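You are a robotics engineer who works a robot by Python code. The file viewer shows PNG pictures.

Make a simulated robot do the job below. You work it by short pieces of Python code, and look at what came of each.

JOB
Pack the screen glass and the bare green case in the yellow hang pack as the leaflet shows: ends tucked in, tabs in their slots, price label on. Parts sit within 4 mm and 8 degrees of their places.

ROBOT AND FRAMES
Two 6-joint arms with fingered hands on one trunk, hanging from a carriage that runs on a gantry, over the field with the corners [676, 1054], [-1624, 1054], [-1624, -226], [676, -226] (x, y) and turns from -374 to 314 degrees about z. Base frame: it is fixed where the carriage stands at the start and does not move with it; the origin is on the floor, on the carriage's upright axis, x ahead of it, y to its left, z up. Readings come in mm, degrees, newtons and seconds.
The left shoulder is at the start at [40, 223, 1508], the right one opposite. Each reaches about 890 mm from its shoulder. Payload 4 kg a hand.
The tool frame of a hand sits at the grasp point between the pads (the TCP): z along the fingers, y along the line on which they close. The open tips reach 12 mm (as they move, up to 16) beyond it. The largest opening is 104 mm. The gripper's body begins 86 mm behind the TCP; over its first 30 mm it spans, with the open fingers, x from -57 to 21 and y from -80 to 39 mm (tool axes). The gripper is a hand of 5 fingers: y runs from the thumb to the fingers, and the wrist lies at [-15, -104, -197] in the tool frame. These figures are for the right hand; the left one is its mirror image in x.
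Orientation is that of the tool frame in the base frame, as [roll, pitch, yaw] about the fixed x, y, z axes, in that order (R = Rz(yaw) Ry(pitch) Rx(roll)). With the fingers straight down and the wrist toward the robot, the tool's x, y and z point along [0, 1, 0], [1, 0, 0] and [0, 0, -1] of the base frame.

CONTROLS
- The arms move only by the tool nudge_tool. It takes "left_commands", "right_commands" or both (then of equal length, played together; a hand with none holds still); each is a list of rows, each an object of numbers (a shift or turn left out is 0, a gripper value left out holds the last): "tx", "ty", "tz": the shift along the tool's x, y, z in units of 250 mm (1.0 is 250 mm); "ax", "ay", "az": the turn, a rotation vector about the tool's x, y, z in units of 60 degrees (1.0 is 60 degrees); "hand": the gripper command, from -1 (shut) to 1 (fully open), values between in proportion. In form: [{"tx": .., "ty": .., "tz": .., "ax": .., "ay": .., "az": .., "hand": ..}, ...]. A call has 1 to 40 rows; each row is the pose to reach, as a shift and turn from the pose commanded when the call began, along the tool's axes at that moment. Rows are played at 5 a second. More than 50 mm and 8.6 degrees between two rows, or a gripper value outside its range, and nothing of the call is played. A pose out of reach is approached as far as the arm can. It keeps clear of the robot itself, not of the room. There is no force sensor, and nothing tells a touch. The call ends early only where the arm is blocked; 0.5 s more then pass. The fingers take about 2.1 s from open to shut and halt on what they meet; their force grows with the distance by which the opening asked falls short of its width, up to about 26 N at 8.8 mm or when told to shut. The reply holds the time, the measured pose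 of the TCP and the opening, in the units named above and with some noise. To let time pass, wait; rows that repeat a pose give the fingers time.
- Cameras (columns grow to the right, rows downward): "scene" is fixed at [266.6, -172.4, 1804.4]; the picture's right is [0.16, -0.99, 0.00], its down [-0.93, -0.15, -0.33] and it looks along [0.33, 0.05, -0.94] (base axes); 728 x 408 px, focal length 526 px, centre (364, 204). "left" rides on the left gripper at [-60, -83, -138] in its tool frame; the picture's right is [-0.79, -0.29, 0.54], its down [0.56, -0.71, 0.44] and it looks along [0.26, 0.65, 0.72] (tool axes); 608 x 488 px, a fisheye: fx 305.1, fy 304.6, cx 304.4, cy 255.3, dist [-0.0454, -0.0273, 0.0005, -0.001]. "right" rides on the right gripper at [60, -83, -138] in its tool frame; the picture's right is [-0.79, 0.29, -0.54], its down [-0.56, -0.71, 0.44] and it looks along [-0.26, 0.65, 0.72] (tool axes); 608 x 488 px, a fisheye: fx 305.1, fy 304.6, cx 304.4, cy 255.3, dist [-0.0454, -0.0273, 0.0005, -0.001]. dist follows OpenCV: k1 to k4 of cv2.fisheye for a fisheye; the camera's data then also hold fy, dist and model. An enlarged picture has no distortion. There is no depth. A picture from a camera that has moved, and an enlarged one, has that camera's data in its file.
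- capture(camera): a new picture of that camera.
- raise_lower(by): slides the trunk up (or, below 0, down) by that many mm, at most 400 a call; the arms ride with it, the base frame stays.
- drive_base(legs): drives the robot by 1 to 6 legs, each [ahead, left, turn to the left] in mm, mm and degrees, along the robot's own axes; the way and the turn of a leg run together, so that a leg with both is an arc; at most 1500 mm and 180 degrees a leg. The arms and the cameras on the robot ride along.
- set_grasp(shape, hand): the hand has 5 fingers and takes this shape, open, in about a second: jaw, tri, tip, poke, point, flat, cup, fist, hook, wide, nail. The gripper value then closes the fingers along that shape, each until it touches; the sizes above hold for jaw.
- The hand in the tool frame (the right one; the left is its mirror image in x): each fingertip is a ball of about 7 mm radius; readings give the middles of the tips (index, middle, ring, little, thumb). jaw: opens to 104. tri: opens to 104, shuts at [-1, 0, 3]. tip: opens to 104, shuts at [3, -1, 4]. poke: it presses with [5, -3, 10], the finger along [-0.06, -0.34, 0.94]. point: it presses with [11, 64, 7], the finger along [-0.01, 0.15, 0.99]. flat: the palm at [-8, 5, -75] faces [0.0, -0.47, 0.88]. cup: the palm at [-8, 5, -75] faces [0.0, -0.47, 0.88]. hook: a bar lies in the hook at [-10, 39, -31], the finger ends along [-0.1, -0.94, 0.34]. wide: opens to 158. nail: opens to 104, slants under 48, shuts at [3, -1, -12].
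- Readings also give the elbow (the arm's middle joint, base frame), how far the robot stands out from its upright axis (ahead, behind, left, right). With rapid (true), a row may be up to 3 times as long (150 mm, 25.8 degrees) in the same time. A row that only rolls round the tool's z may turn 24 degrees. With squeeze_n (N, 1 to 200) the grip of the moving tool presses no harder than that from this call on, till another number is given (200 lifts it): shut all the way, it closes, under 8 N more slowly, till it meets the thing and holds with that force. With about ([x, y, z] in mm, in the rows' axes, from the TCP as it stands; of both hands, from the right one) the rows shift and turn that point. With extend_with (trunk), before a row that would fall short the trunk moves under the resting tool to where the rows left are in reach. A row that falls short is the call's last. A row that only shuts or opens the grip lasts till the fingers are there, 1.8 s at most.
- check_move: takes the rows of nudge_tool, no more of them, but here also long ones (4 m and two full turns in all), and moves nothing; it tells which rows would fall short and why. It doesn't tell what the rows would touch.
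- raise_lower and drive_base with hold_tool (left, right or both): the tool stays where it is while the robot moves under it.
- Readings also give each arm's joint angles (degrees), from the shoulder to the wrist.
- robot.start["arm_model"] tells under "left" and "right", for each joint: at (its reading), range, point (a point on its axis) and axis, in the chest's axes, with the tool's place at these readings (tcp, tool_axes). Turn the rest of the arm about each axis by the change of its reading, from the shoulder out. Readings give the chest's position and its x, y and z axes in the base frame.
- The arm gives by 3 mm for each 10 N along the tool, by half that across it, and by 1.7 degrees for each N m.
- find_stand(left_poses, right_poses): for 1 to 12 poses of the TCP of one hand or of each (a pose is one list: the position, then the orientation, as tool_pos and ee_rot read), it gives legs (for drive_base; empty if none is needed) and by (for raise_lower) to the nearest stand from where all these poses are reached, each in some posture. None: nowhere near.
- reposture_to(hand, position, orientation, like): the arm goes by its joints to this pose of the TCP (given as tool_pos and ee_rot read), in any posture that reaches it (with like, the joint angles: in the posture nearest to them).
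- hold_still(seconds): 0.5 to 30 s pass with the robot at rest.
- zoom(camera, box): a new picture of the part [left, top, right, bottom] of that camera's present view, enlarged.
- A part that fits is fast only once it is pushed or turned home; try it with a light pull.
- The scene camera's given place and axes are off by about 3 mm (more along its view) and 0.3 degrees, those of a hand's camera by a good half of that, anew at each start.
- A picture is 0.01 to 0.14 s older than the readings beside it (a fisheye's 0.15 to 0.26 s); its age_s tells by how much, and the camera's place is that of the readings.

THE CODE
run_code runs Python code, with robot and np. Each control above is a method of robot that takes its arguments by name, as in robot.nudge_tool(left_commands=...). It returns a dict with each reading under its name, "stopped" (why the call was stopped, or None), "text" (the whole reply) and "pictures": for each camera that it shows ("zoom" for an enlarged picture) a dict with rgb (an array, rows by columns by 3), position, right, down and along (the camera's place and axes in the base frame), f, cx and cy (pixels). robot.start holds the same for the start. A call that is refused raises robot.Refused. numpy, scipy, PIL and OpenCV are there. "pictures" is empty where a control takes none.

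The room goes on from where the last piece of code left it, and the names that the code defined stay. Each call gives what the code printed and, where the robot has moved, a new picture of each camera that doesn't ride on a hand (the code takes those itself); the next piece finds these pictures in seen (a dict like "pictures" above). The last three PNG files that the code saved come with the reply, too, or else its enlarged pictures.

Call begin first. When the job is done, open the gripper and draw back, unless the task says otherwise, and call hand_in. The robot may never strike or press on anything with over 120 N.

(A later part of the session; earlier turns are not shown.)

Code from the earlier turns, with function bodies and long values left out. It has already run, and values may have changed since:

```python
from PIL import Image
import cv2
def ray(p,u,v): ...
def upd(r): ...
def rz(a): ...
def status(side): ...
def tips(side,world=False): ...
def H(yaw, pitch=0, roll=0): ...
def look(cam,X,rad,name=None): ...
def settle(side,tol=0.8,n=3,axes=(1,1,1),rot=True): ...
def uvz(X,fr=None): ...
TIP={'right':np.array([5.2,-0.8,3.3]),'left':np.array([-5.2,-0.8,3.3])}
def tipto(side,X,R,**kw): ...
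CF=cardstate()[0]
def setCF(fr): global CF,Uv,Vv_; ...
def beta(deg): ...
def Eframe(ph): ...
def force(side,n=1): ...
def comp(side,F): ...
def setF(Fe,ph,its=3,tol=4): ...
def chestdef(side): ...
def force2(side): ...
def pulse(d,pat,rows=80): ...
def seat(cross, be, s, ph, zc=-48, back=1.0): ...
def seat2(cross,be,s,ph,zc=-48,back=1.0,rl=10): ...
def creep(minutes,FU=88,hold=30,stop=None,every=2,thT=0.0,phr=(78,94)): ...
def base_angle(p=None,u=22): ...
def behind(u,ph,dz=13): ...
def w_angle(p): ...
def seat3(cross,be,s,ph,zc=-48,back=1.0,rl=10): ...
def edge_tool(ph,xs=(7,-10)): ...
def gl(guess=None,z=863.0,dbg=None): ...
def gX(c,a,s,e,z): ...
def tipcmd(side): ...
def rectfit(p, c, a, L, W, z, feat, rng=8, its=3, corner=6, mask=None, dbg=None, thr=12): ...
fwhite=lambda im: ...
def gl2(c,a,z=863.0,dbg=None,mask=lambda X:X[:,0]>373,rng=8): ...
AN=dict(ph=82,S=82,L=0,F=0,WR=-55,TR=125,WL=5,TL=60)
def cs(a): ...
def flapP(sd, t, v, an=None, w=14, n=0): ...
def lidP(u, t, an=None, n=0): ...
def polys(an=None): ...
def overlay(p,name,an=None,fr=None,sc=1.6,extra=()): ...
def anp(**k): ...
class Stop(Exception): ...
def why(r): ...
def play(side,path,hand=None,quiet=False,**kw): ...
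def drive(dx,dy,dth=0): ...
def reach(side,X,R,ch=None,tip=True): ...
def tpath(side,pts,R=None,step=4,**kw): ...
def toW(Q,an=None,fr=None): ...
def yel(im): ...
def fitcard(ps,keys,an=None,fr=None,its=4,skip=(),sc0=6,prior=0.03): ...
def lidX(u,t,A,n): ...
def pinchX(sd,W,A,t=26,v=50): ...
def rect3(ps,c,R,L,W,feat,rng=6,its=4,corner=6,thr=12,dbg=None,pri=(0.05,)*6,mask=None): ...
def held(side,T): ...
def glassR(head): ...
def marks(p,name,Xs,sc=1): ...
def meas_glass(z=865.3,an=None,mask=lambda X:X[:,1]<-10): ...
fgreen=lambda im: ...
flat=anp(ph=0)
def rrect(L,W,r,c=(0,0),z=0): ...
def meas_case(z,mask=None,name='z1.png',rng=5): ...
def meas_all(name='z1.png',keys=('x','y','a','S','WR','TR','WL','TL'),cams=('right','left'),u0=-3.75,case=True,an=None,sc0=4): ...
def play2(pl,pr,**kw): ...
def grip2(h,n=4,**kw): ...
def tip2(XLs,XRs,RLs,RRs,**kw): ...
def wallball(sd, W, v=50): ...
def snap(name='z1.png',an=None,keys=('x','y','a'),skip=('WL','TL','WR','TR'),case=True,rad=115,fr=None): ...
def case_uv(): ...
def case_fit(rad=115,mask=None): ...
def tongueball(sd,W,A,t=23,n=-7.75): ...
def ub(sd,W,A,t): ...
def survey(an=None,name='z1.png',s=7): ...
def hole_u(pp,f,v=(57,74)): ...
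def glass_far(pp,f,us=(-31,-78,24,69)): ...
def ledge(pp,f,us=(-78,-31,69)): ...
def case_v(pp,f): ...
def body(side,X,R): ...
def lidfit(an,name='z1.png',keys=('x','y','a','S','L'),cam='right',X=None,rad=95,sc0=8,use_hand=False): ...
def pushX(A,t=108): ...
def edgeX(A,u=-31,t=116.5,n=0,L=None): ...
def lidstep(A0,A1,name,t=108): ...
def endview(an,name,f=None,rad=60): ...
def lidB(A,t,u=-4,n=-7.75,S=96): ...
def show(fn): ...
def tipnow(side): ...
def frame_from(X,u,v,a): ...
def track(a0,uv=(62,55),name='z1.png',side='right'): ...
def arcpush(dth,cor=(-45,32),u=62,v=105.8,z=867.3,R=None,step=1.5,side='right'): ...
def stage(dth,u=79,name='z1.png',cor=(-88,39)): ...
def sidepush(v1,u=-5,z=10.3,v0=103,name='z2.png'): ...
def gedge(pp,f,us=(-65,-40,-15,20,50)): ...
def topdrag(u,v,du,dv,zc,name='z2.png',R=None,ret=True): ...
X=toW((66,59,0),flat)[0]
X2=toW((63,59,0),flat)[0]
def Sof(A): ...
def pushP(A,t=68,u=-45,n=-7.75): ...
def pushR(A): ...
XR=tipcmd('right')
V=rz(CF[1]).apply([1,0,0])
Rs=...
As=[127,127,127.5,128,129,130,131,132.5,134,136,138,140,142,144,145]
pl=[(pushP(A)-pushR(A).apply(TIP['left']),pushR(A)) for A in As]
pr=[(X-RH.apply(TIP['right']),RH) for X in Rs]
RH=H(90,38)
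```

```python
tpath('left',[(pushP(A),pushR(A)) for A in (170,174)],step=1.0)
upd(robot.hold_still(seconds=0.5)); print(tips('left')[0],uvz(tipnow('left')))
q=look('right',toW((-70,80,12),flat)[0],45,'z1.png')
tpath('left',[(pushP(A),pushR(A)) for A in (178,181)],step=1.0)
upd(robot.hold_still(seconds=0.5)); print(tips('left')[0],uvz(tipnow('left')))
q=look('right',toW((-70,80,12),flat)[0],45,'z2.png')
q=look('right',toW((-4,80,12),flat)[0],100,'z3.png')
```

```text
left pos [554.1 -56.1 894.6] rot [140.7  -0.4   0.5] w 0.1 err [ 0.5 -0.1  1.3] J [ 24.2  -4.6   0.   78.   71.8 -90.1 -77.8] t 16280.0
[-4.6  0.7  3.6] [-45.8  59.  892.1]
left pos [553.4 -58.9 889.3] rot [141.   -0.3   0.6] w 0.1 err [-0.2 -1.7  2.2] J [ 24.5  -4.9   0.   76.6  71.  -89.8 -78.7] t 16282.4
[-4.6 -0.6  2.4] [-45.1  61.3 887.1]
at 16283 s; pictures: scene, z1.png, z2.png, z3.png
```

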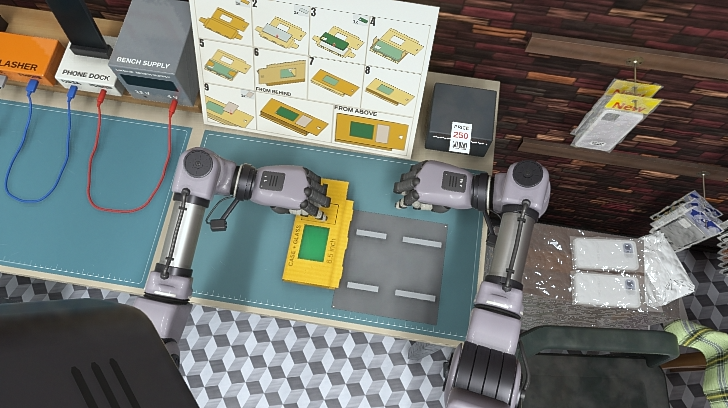

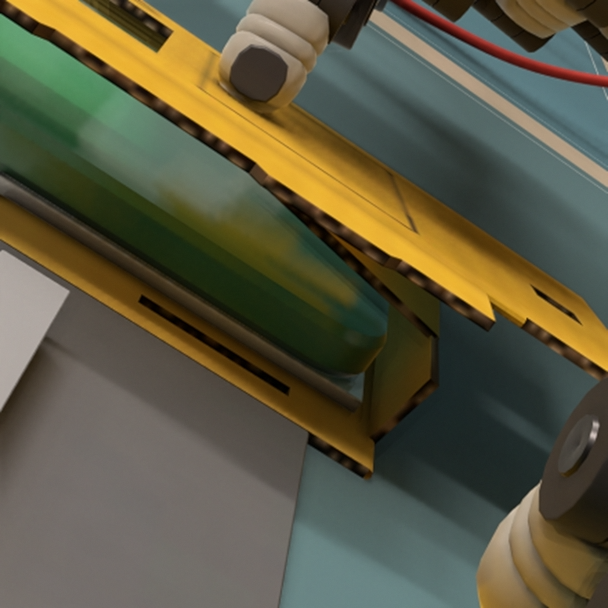

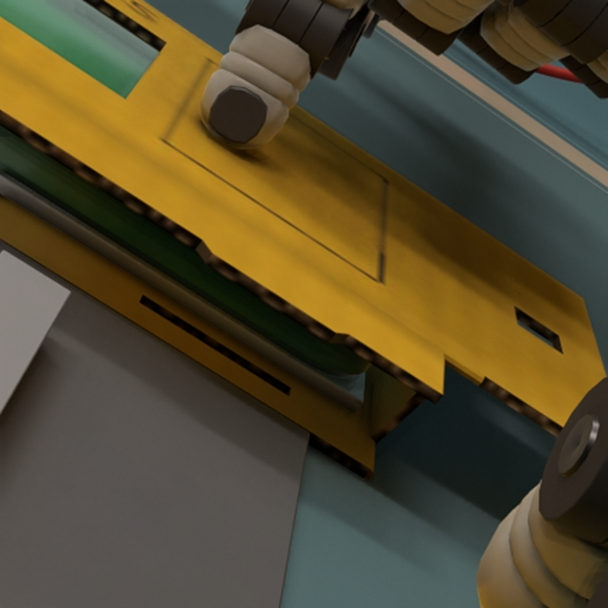

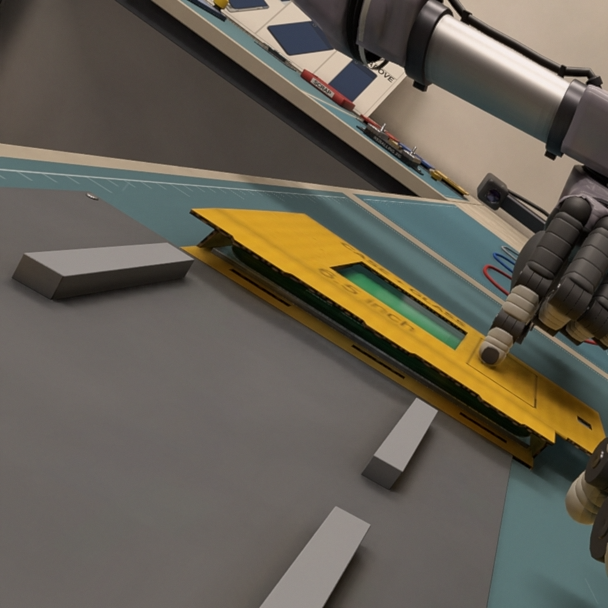

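```python
X=tipcmd('left'); tpath('left',[X+[0,0,-1.5]],step=0.8)
upd(robot.hold_still(seconds=1.0)); print(tips('left')[0],uvz(tipnow('left')))
q=look('right',toW((-80,85,10),flat)[0],30,'z1.png')
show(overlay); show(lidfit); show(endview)
an=anp(S=92,L=88,WR=92,TR=88,WL=90,TL=90)
overlay(q,'z2.png',an,CF,sc=1.5)
q2=look('right',toW((74,85,10),flat)[0],30)
overlay(q2,'z3.png',an,CF,sc=1.5)
```

```text
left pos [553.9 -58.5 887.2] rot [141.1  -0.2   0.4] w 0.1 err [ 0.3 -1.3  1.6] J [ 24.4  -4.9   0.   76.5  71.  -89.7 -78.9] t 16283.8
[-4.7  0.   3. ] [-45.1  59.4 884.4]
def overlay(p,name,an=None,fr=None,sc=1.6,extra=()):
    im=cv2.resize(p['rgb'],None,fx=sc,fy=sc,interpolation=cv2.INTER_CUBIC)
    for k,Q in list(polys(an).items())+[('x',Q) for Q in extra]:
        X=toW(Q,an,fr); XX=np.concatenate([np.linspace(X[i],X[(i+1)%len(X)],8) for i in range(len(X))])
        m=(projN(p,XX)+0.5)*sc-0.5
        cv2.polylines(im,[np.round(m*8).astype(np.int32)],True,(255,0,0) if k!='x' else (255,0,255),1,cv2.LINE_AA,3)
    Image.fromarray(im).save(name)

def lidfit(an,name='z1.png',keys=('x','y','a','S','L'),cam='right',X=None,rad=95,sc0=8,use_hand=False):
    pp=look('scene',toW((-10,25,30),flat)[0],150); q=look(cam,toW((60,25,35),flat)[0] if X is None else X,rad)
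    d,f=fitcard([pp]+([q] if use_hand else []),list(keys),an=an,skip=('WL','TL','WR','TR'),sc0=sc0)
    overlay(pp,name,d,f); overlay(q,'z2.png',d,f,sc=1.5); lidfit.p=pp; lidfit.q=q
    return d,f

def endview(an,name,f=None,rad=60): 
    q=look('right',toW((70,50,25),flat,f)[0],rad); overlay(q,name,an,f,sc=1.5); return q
at 16285 s; pictures: scene, z1.png, z2.png, z3.png
```

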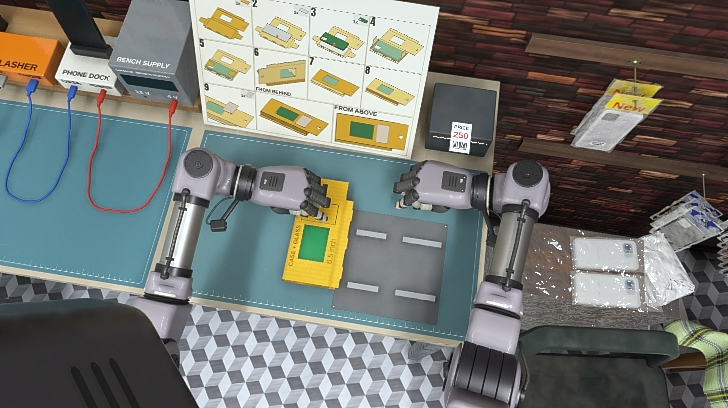

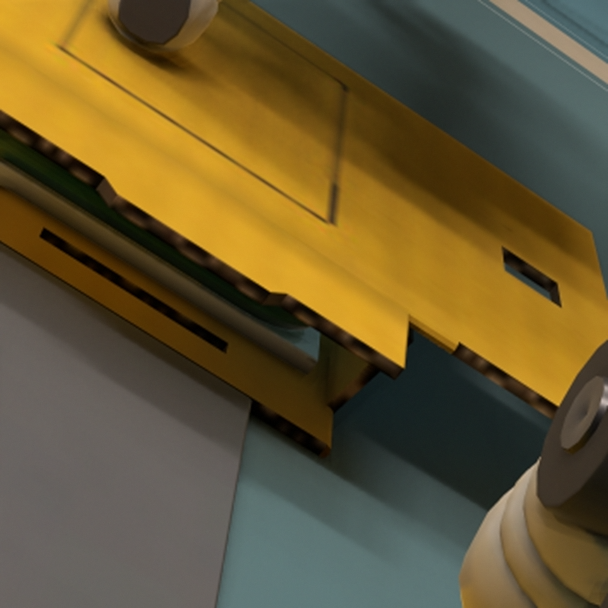

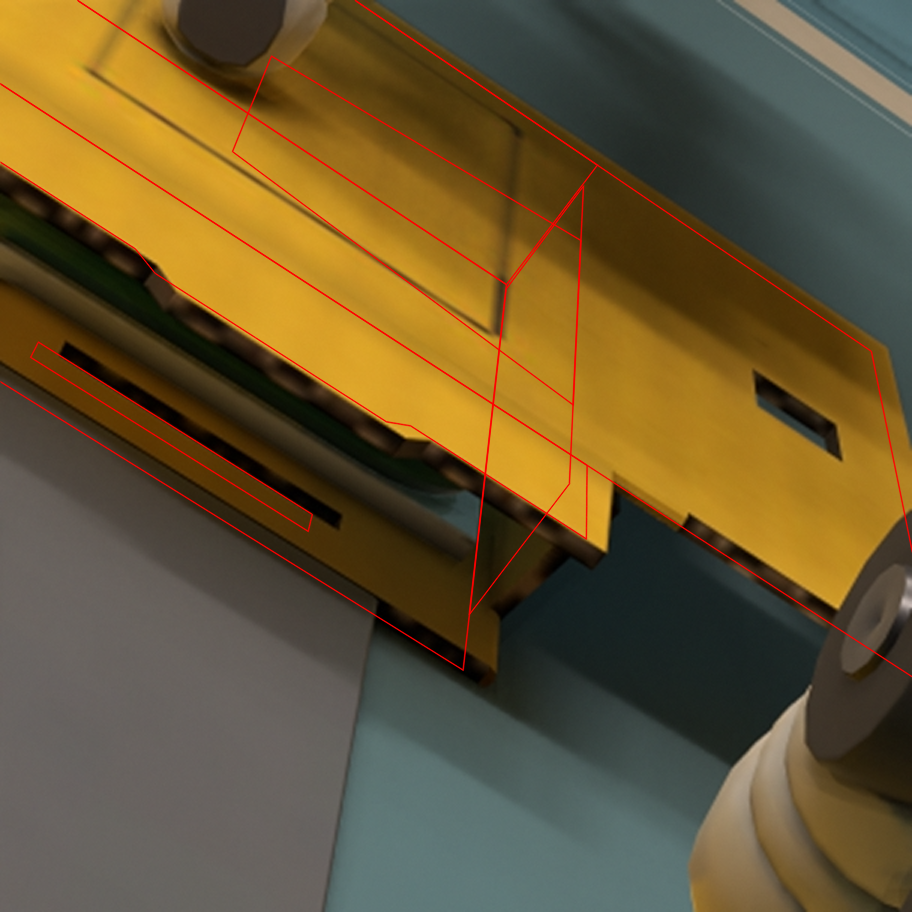

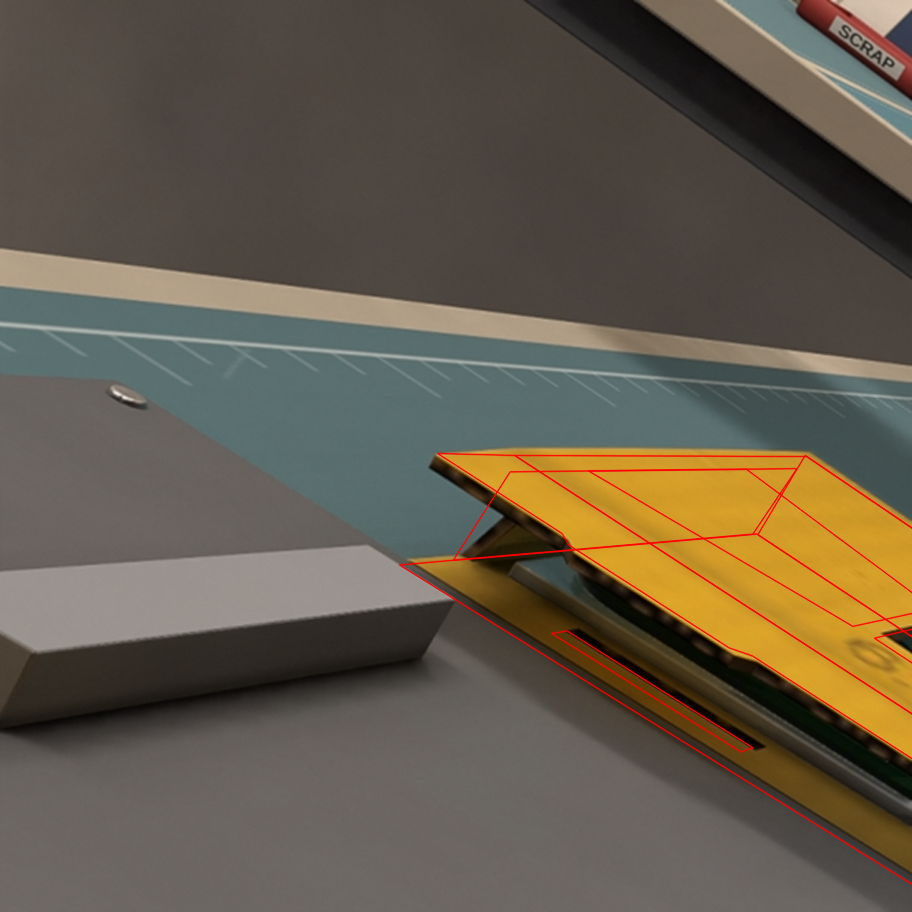

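```python
def wallang(q,sd,px0,px1,v=91):
    # intersect the rays of two picture points with the plane v=const
    out=[]
    for px in (px0,px1):
        o,dd=ray(q,*px); a=uvz(o); b=uvz(o+dd)-a; out.append(a+b*(v-a[1])/b[1])
    dlt=out[1]-out[0]; sg=1 if sd=='R' else -1
    return out[0].round(1),out[1].round(1),round(np.degrees(np.arctan2(dlt[2],sg*dlt[0])),1)
print(wallang(q,'L',(338,412),(382,374)))
print(wallang(q2,'R',(464/1.5,555/1.5),(503/1.5,517/1.5)))
im=cv2.resize(q['rgb'][330:470,290:430],None,fx=6,fy=6,interpolation=cv2.INTER_CUBIC); Image.fromarray(np.clip(im*2.0,0,255).astype(np.uint8)).save('z1.png')
im=cv2.resize(q2['rgb'][290:430,250:390],None,fx=6,fy=6,interpolation=cv2.INTER_CUBIC); Image.fromarray(np.clip(im*1.6,0,255).astype(np.uint8)).save('z2.png')
```

```text
(array([-88.8,  91. , 862.9]), array([-90.2,  91. , 870.1]), np.float64(78.4))
(array([ 77.7,  91. , 862.8]), array([ 76.1,  91. , 869.9]), np.float64(102.6))
at 16285 s; pictures: z1.png, z2.png
```

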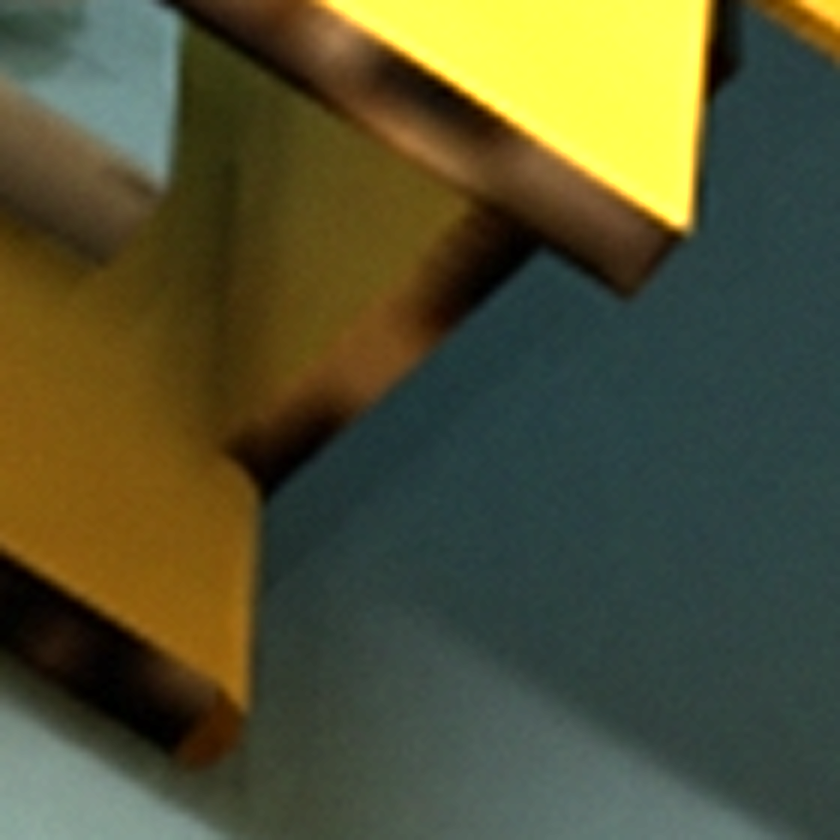

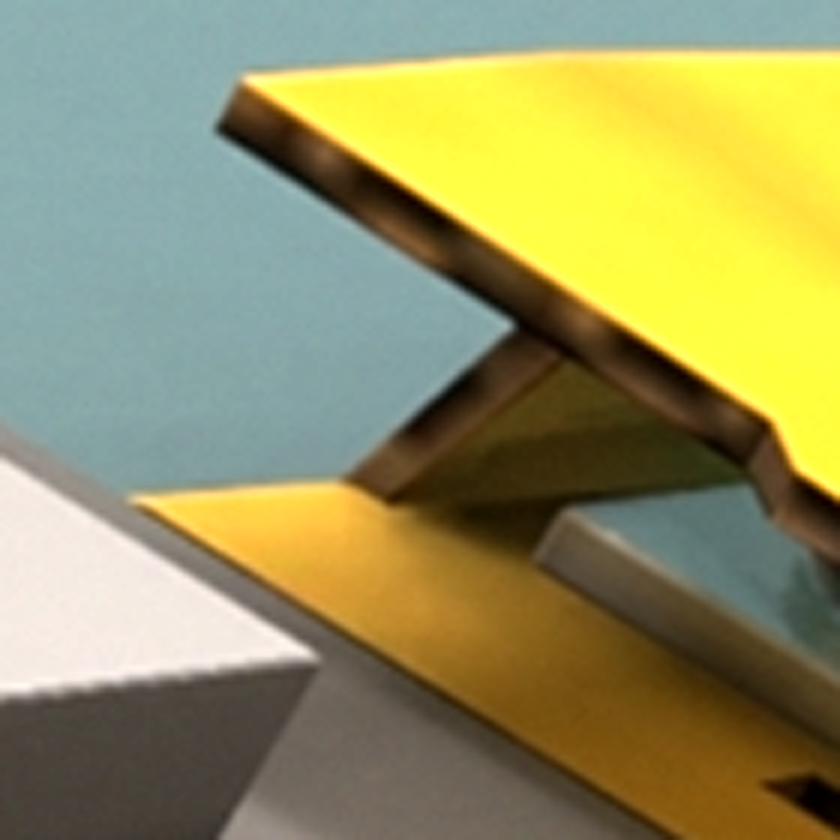

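```python
upd(robot.hold_still(seconds=3))
tpath('left',[(pushP(A),pushR(A)) for A in (178,172,166,160,154,148,142,136,130)],step=1.2)
tpath('left',[(pushP(125,n=-40)+[0,30,0],pushR(130))],step=6)
upd(robot.hold_still(seconds=0.5))
q=look('right',toW((-4,70,25),flat)[0],110,'z2.png')
d,f=snap('z1.png',keys=('x','y','a','S','L','F'),an=anp(S=78,L=68,F=5,WR=88,TR=72),case=False,rad=120)
```

```text
left pos [553.9 -32.2 925.9] rot [137.2  -0.4   0.2] w 0.1 err [0.3 0.4 1.3] J [ 24.   -0.5   0.   82.   79.3 -91.3 -74.5] t 16297.2
left pos [552.6  26.1 947. ] rot [137.2  -0.4   0.2] w 0.1 err [-1.  -1.7  1.7] J [ 24.1   7.9   0.   84.9  87.8 -92.6 -71.6] t 16299.8
fit [504.3   2.1] -90.0 {'ph': 0.0, 'S': 72.6, 'L': 62.9, 'F': 10.1, 'WR': 88.0, 'TR': 72.0, 'WL': 75.7, 'TL': 74.0, 'tilt': 0.0} n 73 med 0.17
at 16300 s; pictures: scene, z2.png, z1.png
```

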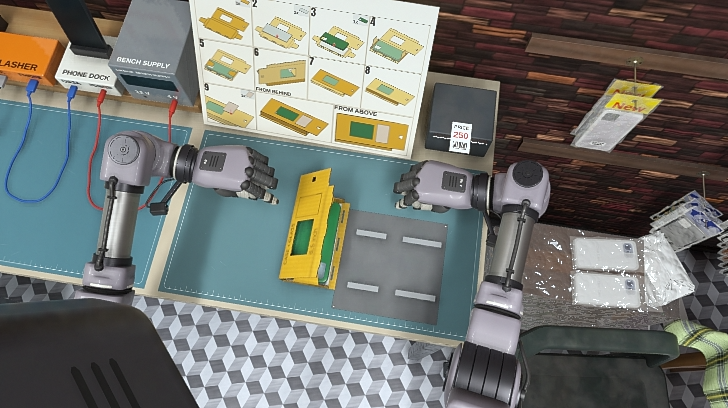

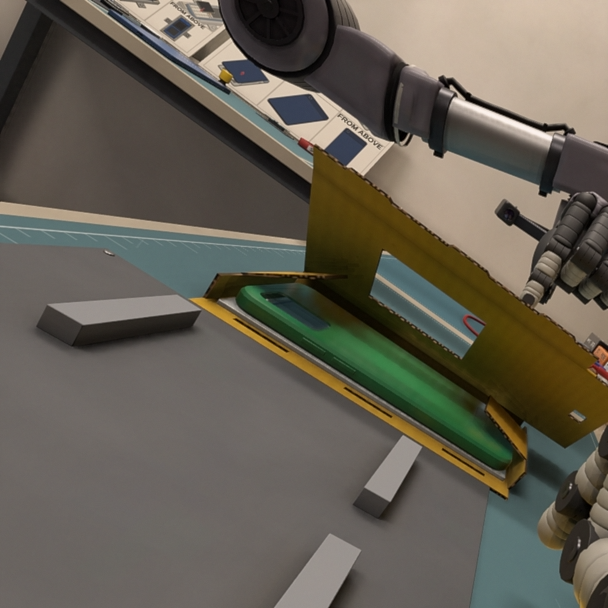

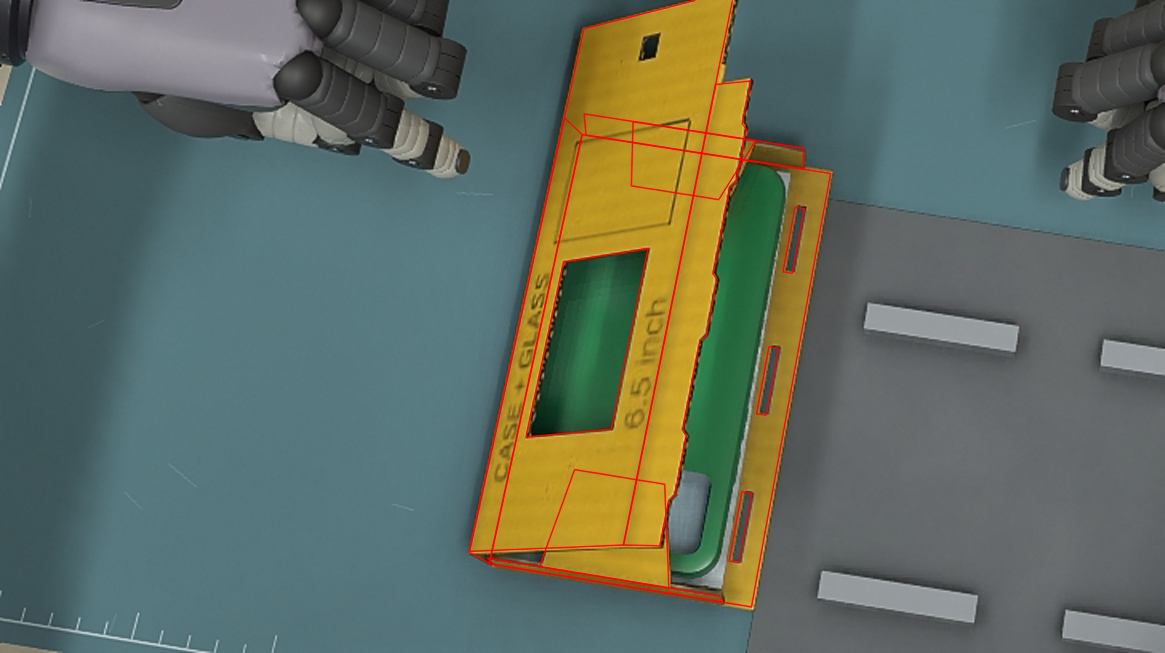

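```python
setCF((np.array([504.1,1.5]),-90.0)); AN.update(S=72.6,L=62.9,F=10,WR=85,TR=72,WL=76,TL=82)
LH=H(-80,38,10); RH=H(90,40)
XL=toW((86,6.5,16),flat)[0]; XR=toW((-99,84,10),flat)[0]
print(reach('left',XL,LH),{k:uvz(v).round(0).tolist() for k,v in body('left',XL,LH).items()})
print(reach('right',XR,RH),body('right',XR,RH))
```

```text
([-10, 0, 0, 118, 69, -77, -75], 0.0) {'cam': [189.0, -123.0, 928.0], 'thumbbase': [132.0, -83.0, 911.0], 'thumb': [102.0, -37.0, 895.0], 'wrist': [136.0, -193.0, 971.0], 'little': [42.0, -31.0, 947.0], 'knuck': [79.0, 1.0, 931.0]}
([43, 0, 0, 42, 77, -90, -95], 0.0) {'cam': [548.0, -236.0, 926.0], 'thumbbase': [588.0, -181.0, 904.0], 'thumb': [602.0, -129.0, 888.0], 'wrist': [623.0, -290.0, 958.0], 'little': [665.0, -107.0, 933.0], 'knuck': [618.0, -87.0, 924.0]}
at 16300 s; pictures: none, as the robot has not moved
```

```python
tipto('left',toW((96,-15,60),flat)[0],LH,step=15)
tpath('left',[toW((94,6.5,16),flat)[0]],LH,step=5); settle('left')
tpath('left',[toW((86,6.5,16),flat)[0]],LH,step=1); settle('left')
tipto('right',toW((-102,125,12),flat)[0],RH,step=12)
tpath('right',[toW((-101,84,10),flat)[0]],RH,step=3); settle('right')
upd(robot.hold_still(seconds=0.5)); print(uvz(tipnow('left')),uvz(tipnow('right')))
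q=look('right',toW((-86,85,15),flat)[0],50,'z2.png'); q2=look('left',toW((80,8,15),flat)[0],40,'z3.png')
d,f=snap('z1.png',keys=('x','y','a'),case=False,rad=120)
```

```text
left pos [411.3  19.9 923.9] rot [141.7  -7.9  16.5] w 0.1 err [-0.7  0.8 -0.5] J [-11.7   5.1   0.  127.1  71.8 -76.  -67.1] t 16302.7
left pos [413.7  -2.7 881.4] rot [141.5  -7.8  16.5] w 0.1 err [-0.3 -0.3  1. ] J [-11.7  -0.8   0.  119.7  68.9 -76.7 -75.3] t 16304.9
left pos [421.6  -3.5 880.6] rot [141.7  -7.9  16.5] w 0.1 err [-0.4 -1.1  0.2] J [-10.6  -0.9   0.  118.5  68.8 -76.7 -75.3] t 16307.9
right pos [ 610.6 -126.2  875.3] rot [139.8   0.  179.6] w 0.2 err [-0.3 -1.2 -0.5] J [ 44.6   4.    0.   39.3  79.7 -92.6 -96.8] t 16310.3
right pos [610.6 -84.1 872.7] rot [139.7   0.  179.7] w 0.2 err [ 0.7 -0.1 -1.1] J [ 43.4   0.1   0.   41.3  77.2 -89.9 -95.4] t 16313.4
[ 86.3   5.1 878.3] [-101.1   81.8  870.2]
fit [504.    2.1] -89.88 {'ph': 0.0, 'S': 72.6, 'L': 62.9, 'F': 10.0, 'WR': 85.0, 'TR': 72.0, 'WL': 76.0, 'TL': 82.0, 'tilt': 0.0} n 59 med 0.16
at 16316 s; pictures: scene, z2.png, z3.png, z1.png
```

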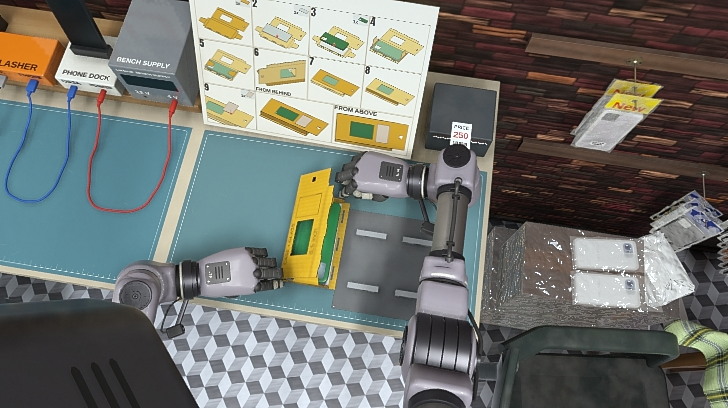

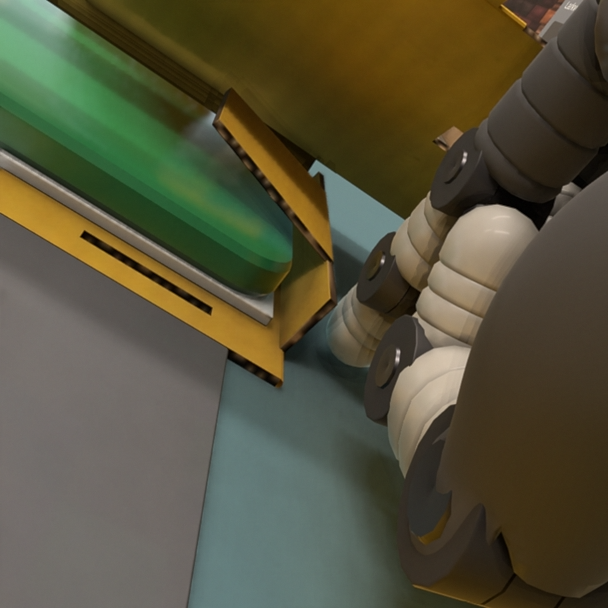

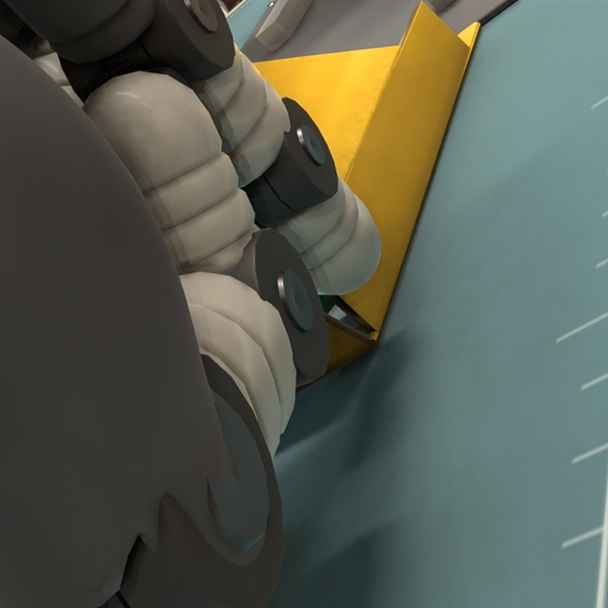

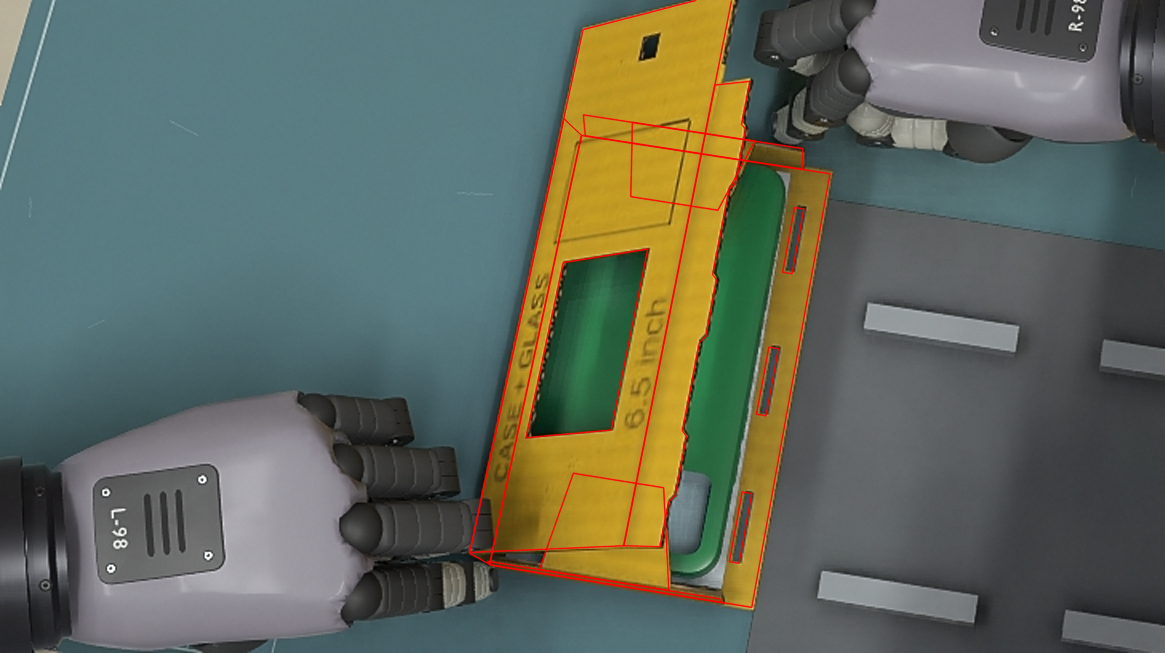

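```python
tpath('right',[toW((-98,84,11),flat)[0],toW((-92.5,84,11),flat)[0]],RH,step=0.8)
upd(robot.hold_still(seconds=0.5)); print(uvz(tipnow('right')),tips('right')[0],tips('left')[0])
q=look('right',toW((-86,88,10),flat)[0],32,'z1.png')
tpath('right',[toW((-89.5,84,11),flat)[0]],RH,step=0.6)
upd(robot.hold_still(seconds=0.5)); print(uvz(tipnow('right')),tips('right')[0],tips('left')[0])
q=look('right',toW((-86,88,10),flat)[0],32,'z2.png')
d,f=snap('z3.png',keys=('x','y','a'),case=False,rad=120)
```

```text
right pos [602.2 -84.  875.1] rot [ 139.8    0.1 -179.9] w 0.2 err [0.8 0.  0.3] J [ 40.6   0.    0.   46.6  77.1 -90.8 -93.1] t 16318.3
[-93.3  83.8 872.9] [5.2 0.6 3.1] [-4.3 -1.3  2.7]
right pos [600.3 -84.1 875.4] rot [ 139.8    0.1 -179.9] w 0.2 err [ 1.9 -0.1  0.6] J [ 39.8  -0.1   0.   48.2  77.  -90.9 -92.3] t 16320.3
[-91.3  84.1 873.2] [ 4.8 -1.3  3.5] [-5.5 -0.7  2.4]
fit [500.4   4.2] -91.2 {'ph': 0.0, 'S': 72.6, 'L': 62.9, 'F': 10.0, 'WR': 85.0, 'TR': 72.0, 'WL': 76.0, 'TL': 82.0, 'tilt': 0.0} n 69 med 0.21
at 16321 s; pictures: scene, z1.png, z2.png, z3.png
```

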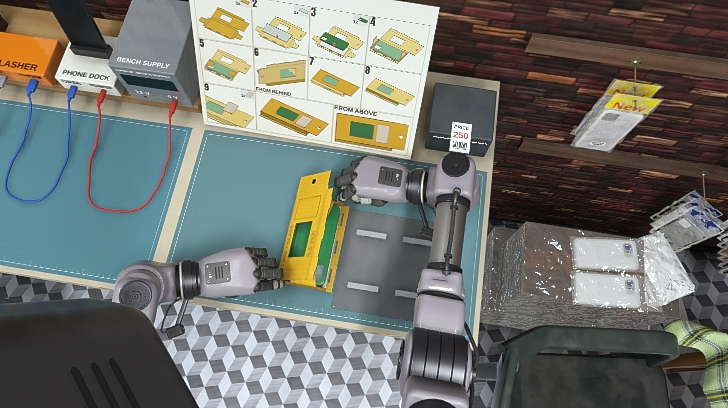

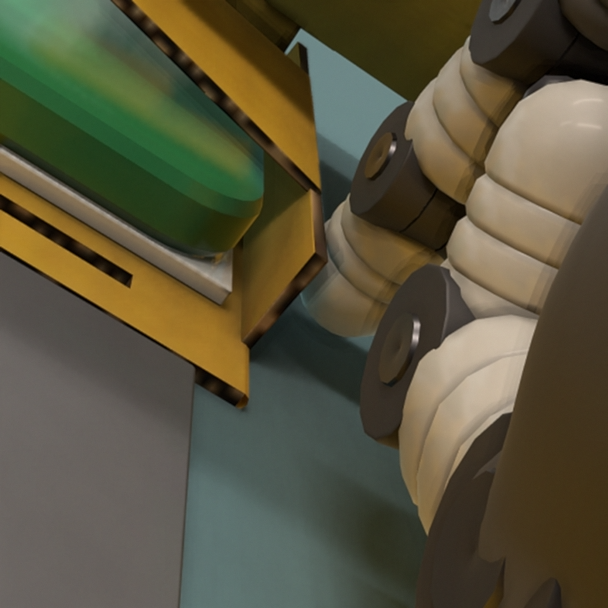

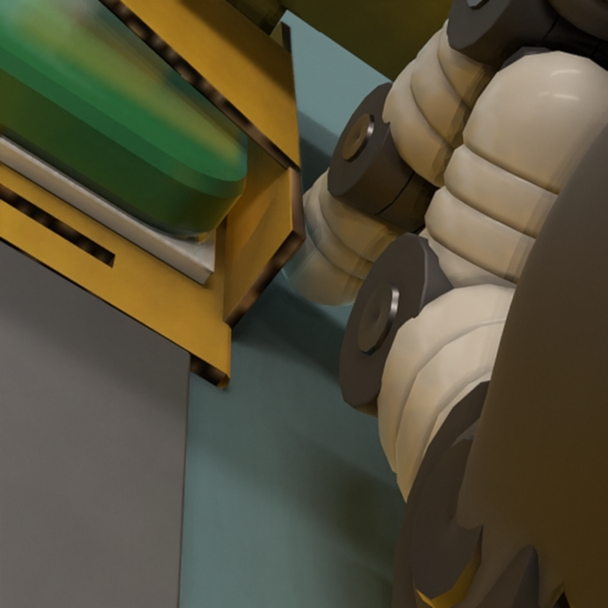

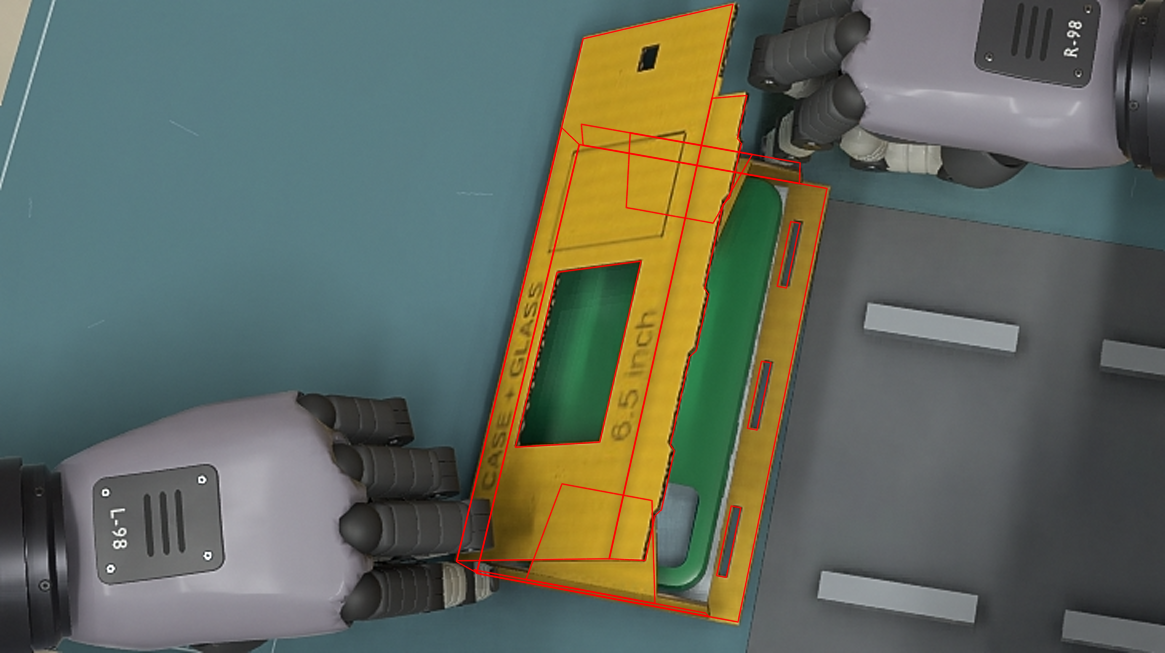

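```python
setCF(f); a=uvz(tipcmd('right')); print(a,uvz(tipnow('left')))
tpath('right',[toW((a[0]+4,a[1]-0.5,11),flat)[0]],RH,step=0.6)
upd(robot.hold_still(seconds=0.5)); print(uvz(tipnow('right')),tips('right')[0],tips('left')[0])
q=look('right',toW((-86,88,10),flat)[0],32,'z2.png')
d,f=snap('z3.png',keys=('x','y','a'),case=False,rad=120)
```

```text
[-95.   84.7 872.5] [ 82.5   9.5 878.3]
right pos [595.7 -82.8 874.9] rot [ 139.8    0.1 -179.9] w 0.2 err [1.3 0.6 0.1] J [ 38.2   0.    0.   51.1  77.1 -91.2 -91.1] t 16322.8
[-93.   84.5 871.2] [ 5.2 -5.8  0. ] [-5.5 -0.7  2.4]
fit [499.6   4.9] -91.68 {'ph': 0.0, 'S': 72.6, 'L': 62.9, 'F': 10.0, 'WR': 85.0, 'TR': 72.0, 'WL': 76.0, 'TL': 82.0, 'tilt': 0.0} n 68 med 0.22
at 16323 s; pictures: scene, z2.png, z3.png
```

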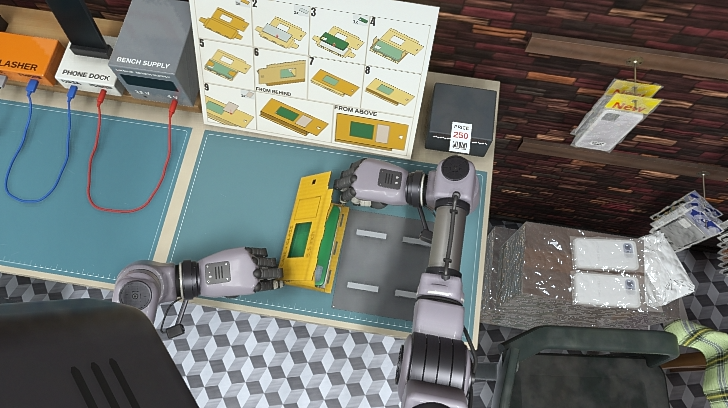

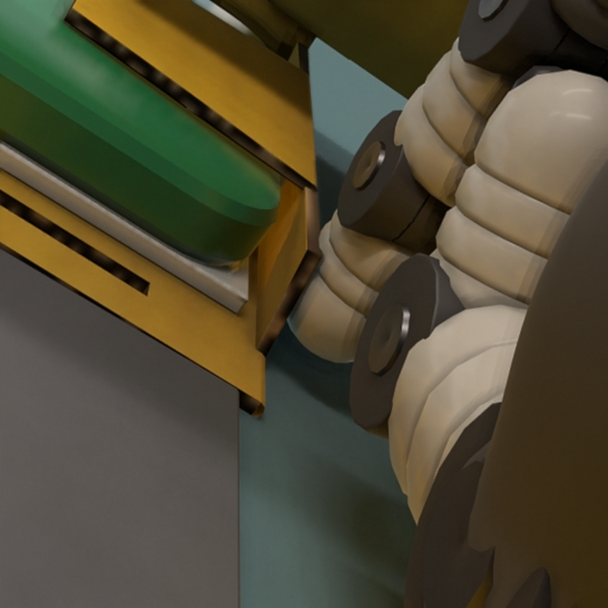

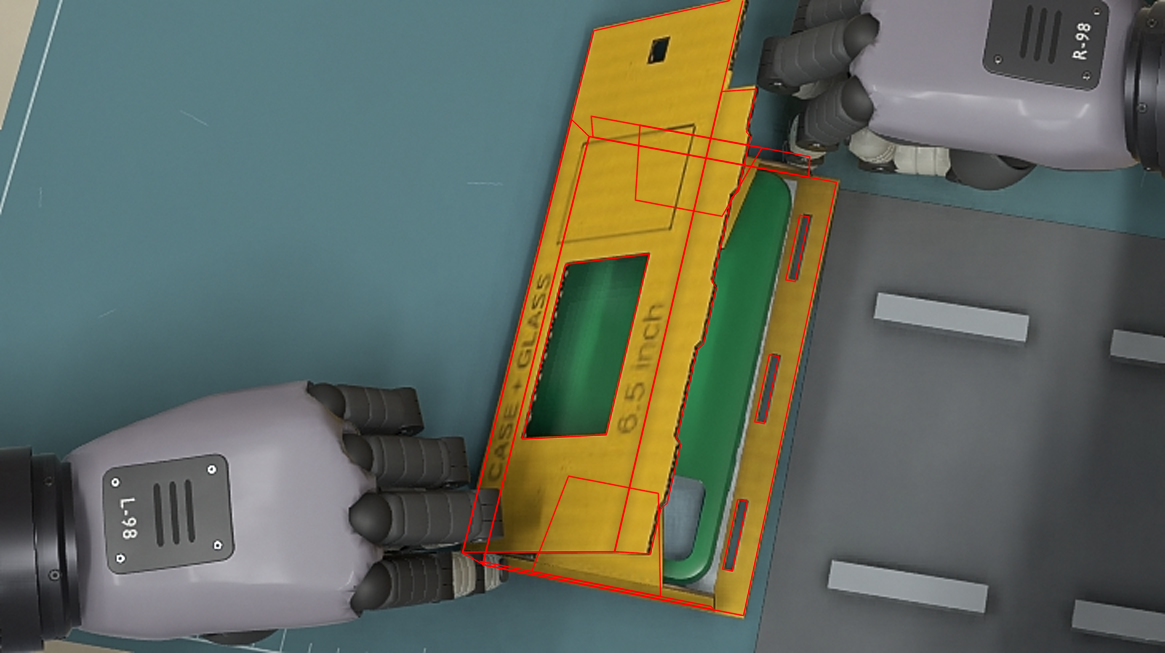

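```python
setCF(f); print(wallang(q,'L',(260,349),(313,250)))
a=uvz(tipcmd('right'))
tpath('right',[toW((a[0]+1.8,a[1]-2.5,11.5),flat)[0]],RH,step=0.6)
upd(robot.hold_still(seconds=1.0)); print(uvz(tipnow('right')),tips('right')[0],tips('left')[0])
q=look('right',toW((-86,88,10),flat)[0],32,'z1.png'); qa=q
tpath('right',[toW((-103,84,11.5),flat)[0]],RH,step=0.8)
upd(robot.hold_still(seconds=1.0))
q=look('right',toW((-86,88,10),flat)[0],32,'z2.png')
d,f=snap('z3.png',keys=('x','y','a'),case=False,rad=120)
```

```text
(array([-85.8,  91. , 862.7]), array([-83.6,  91. , 875.7]), np.float64(99.5))
right pos [594.2 -80.9 874.9] rot [ 139.8    0.1 -179.9] w 0.2 err [ 1.5 -0.  -0.4] J [ 37.7  -0.3   0.   52.1  76.9 -91.2 -90.6] t 16324.9
[-92.4  81.4 872.8] [ 4.6 -6.2 -0.2] [-5.5 -0.7  2.4]
right pos [605.2 -82.8 874. ] rot [ 139.8    0.1 -179.9] w 0.2 err [ 0.3  0.8 -1.3] J [ 41.6  -0.2   0.   44.8  77.  -90.5 -93.9] t 16329.3
fit [500.1   8.8] -94.14 {'ph': 0.0, 'S': 72.6, 'L': 62.9, 'F': 10.0, 'WR': 85.0, 'TR': 72.0, 'WL': 76.0, 'TL': 82.0, 'tilt': 0.0} n 72 med 0.29
at 16330 s; pictures: scene, z1.png, z2.png, z3.png
```

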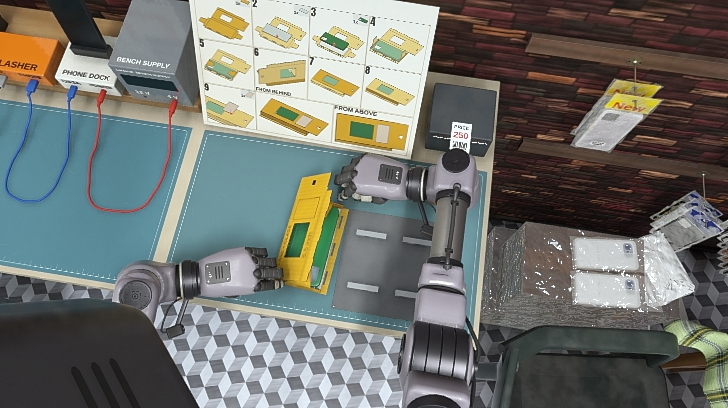

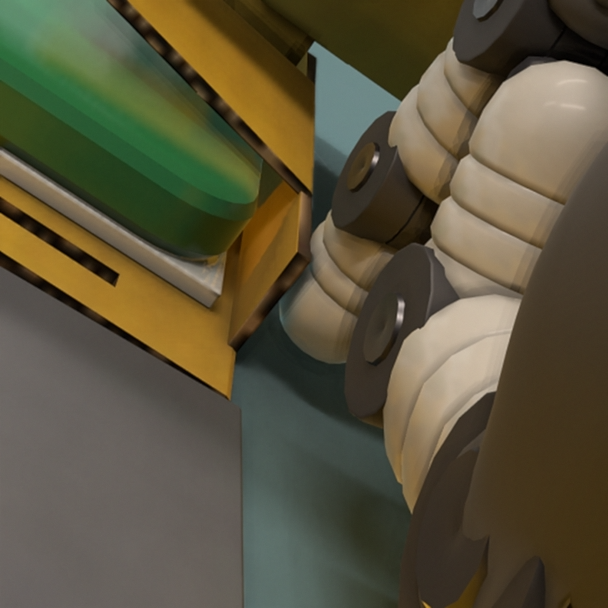

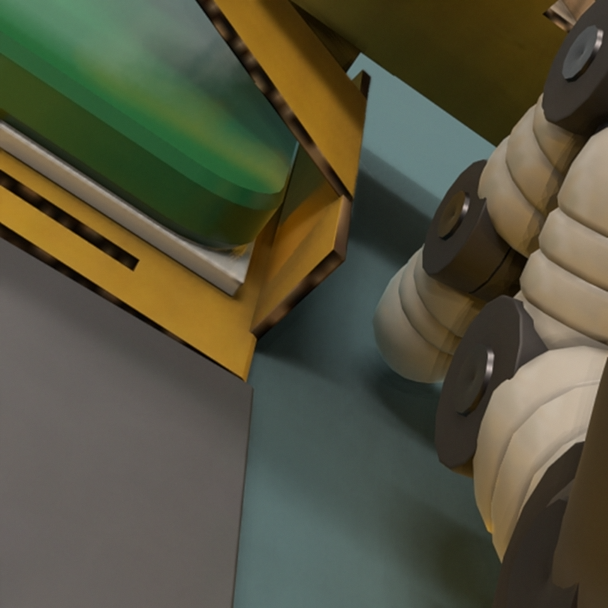

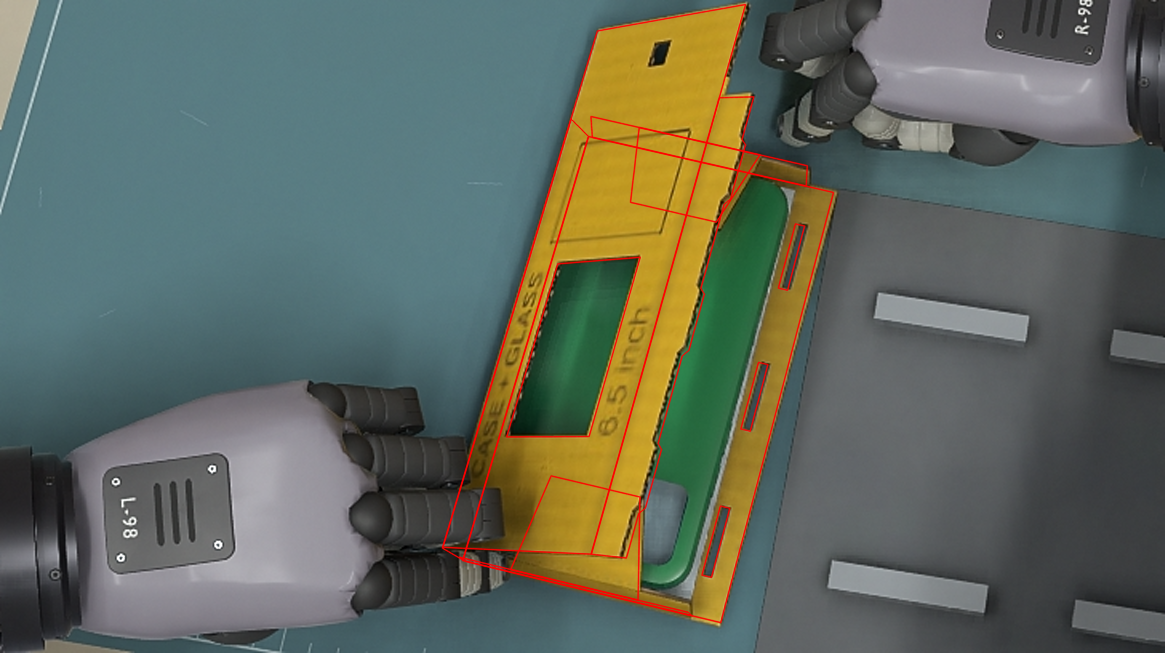

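```python
setCF(f); print('rest',wallang(q,'L',(255,335),(341,257)))
X=tipcmd('left'); tpath('left',[X+[-12,0,0],X+[-12,40,15]],LH,step=4)
tpath('right',[toW((-112,86,12),flat)[0]],RH,step=2)
LH=H(-90,40)
tipto('left',toW((15,-40,14),flat)[0],LH,step=10)
tpath('left',[toW((15,-9,8),flat)[0]],LH,step=3); settle('left')
X=tipcmd('left'); print(X)
yc=1.2+3.0   # ball y at first touch when the pack is seated (v=-3)
tpath('left',[[X[0],yc-2.0,869.3]],LH,step=0.8)
upd(robot.hold_still(seconds=0.5)); print(tipnow('left'),tips('left')[0])
d,f=snap('z1.png',keys=('x','y','a','S'),case=False,rad=120,fr=(np.array([500,1.2]),-90.))
```

```text
rest (array([-86.4,  91. , 863.1]), array([-88.8,  91. , 876.1]), np.float64(79.7))
left pos [409.2  38.6 896.2] rot [141.7  -7.8  16.4] w 0.1 err [-0.8  1.   0.8] J [-13.   10.7   0.  122.6  77.7 -71.4 -71.9] t 16333.5
right pos [610.  -85.6 875.2] rot [ 139.8    0.1 -179.9] w 0.2 err [-0.4  1.  -0.6] J [ 43.9   0.1   0.   40.7  77.2 -90.3 -95.7] t 16334.7
left pos [492.6  52.7 879.7] rot [139.9  -0.5   0.3] w 0.1 err [-0.2  1.4  1.9] J [ 13.1  11.2   0.   89.5  88.2 -91.2 -77.8] t 16336.9
left pos [489.5  22.6 872.2] rot [140.   -0.5   0.6] w 0.1 err [-1.1  2.3  0.4] J [ 12.3   6.6   0.   90.4  83.6 -91.  -77.7] t 16339.4
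[485.8  18.8 869.5]
left pos [490.2   4.1 871.2] rot [140.    0.3  -0.3] w 0.1 err [-0.4  0.4 -0.4] J [ 13.2   3.7   0.   89.2  80.9 -91.9 -77.4] t 16344.6
[486.7   2.  869.4] [-5.5 -0.8  3.4]
fit [496.4   1.6] -89.9 {'ph': 0.0, 'S': 76.7, 'L': 62.9, 'F': 10.0, 'WR': 85.0, 'TR': 72.0, 'WL': 76.0, 'TL': 82.0, 'tilt': 0.0} n 68 med 0.18
at 16345 s; pictures: scene, z1.png
```

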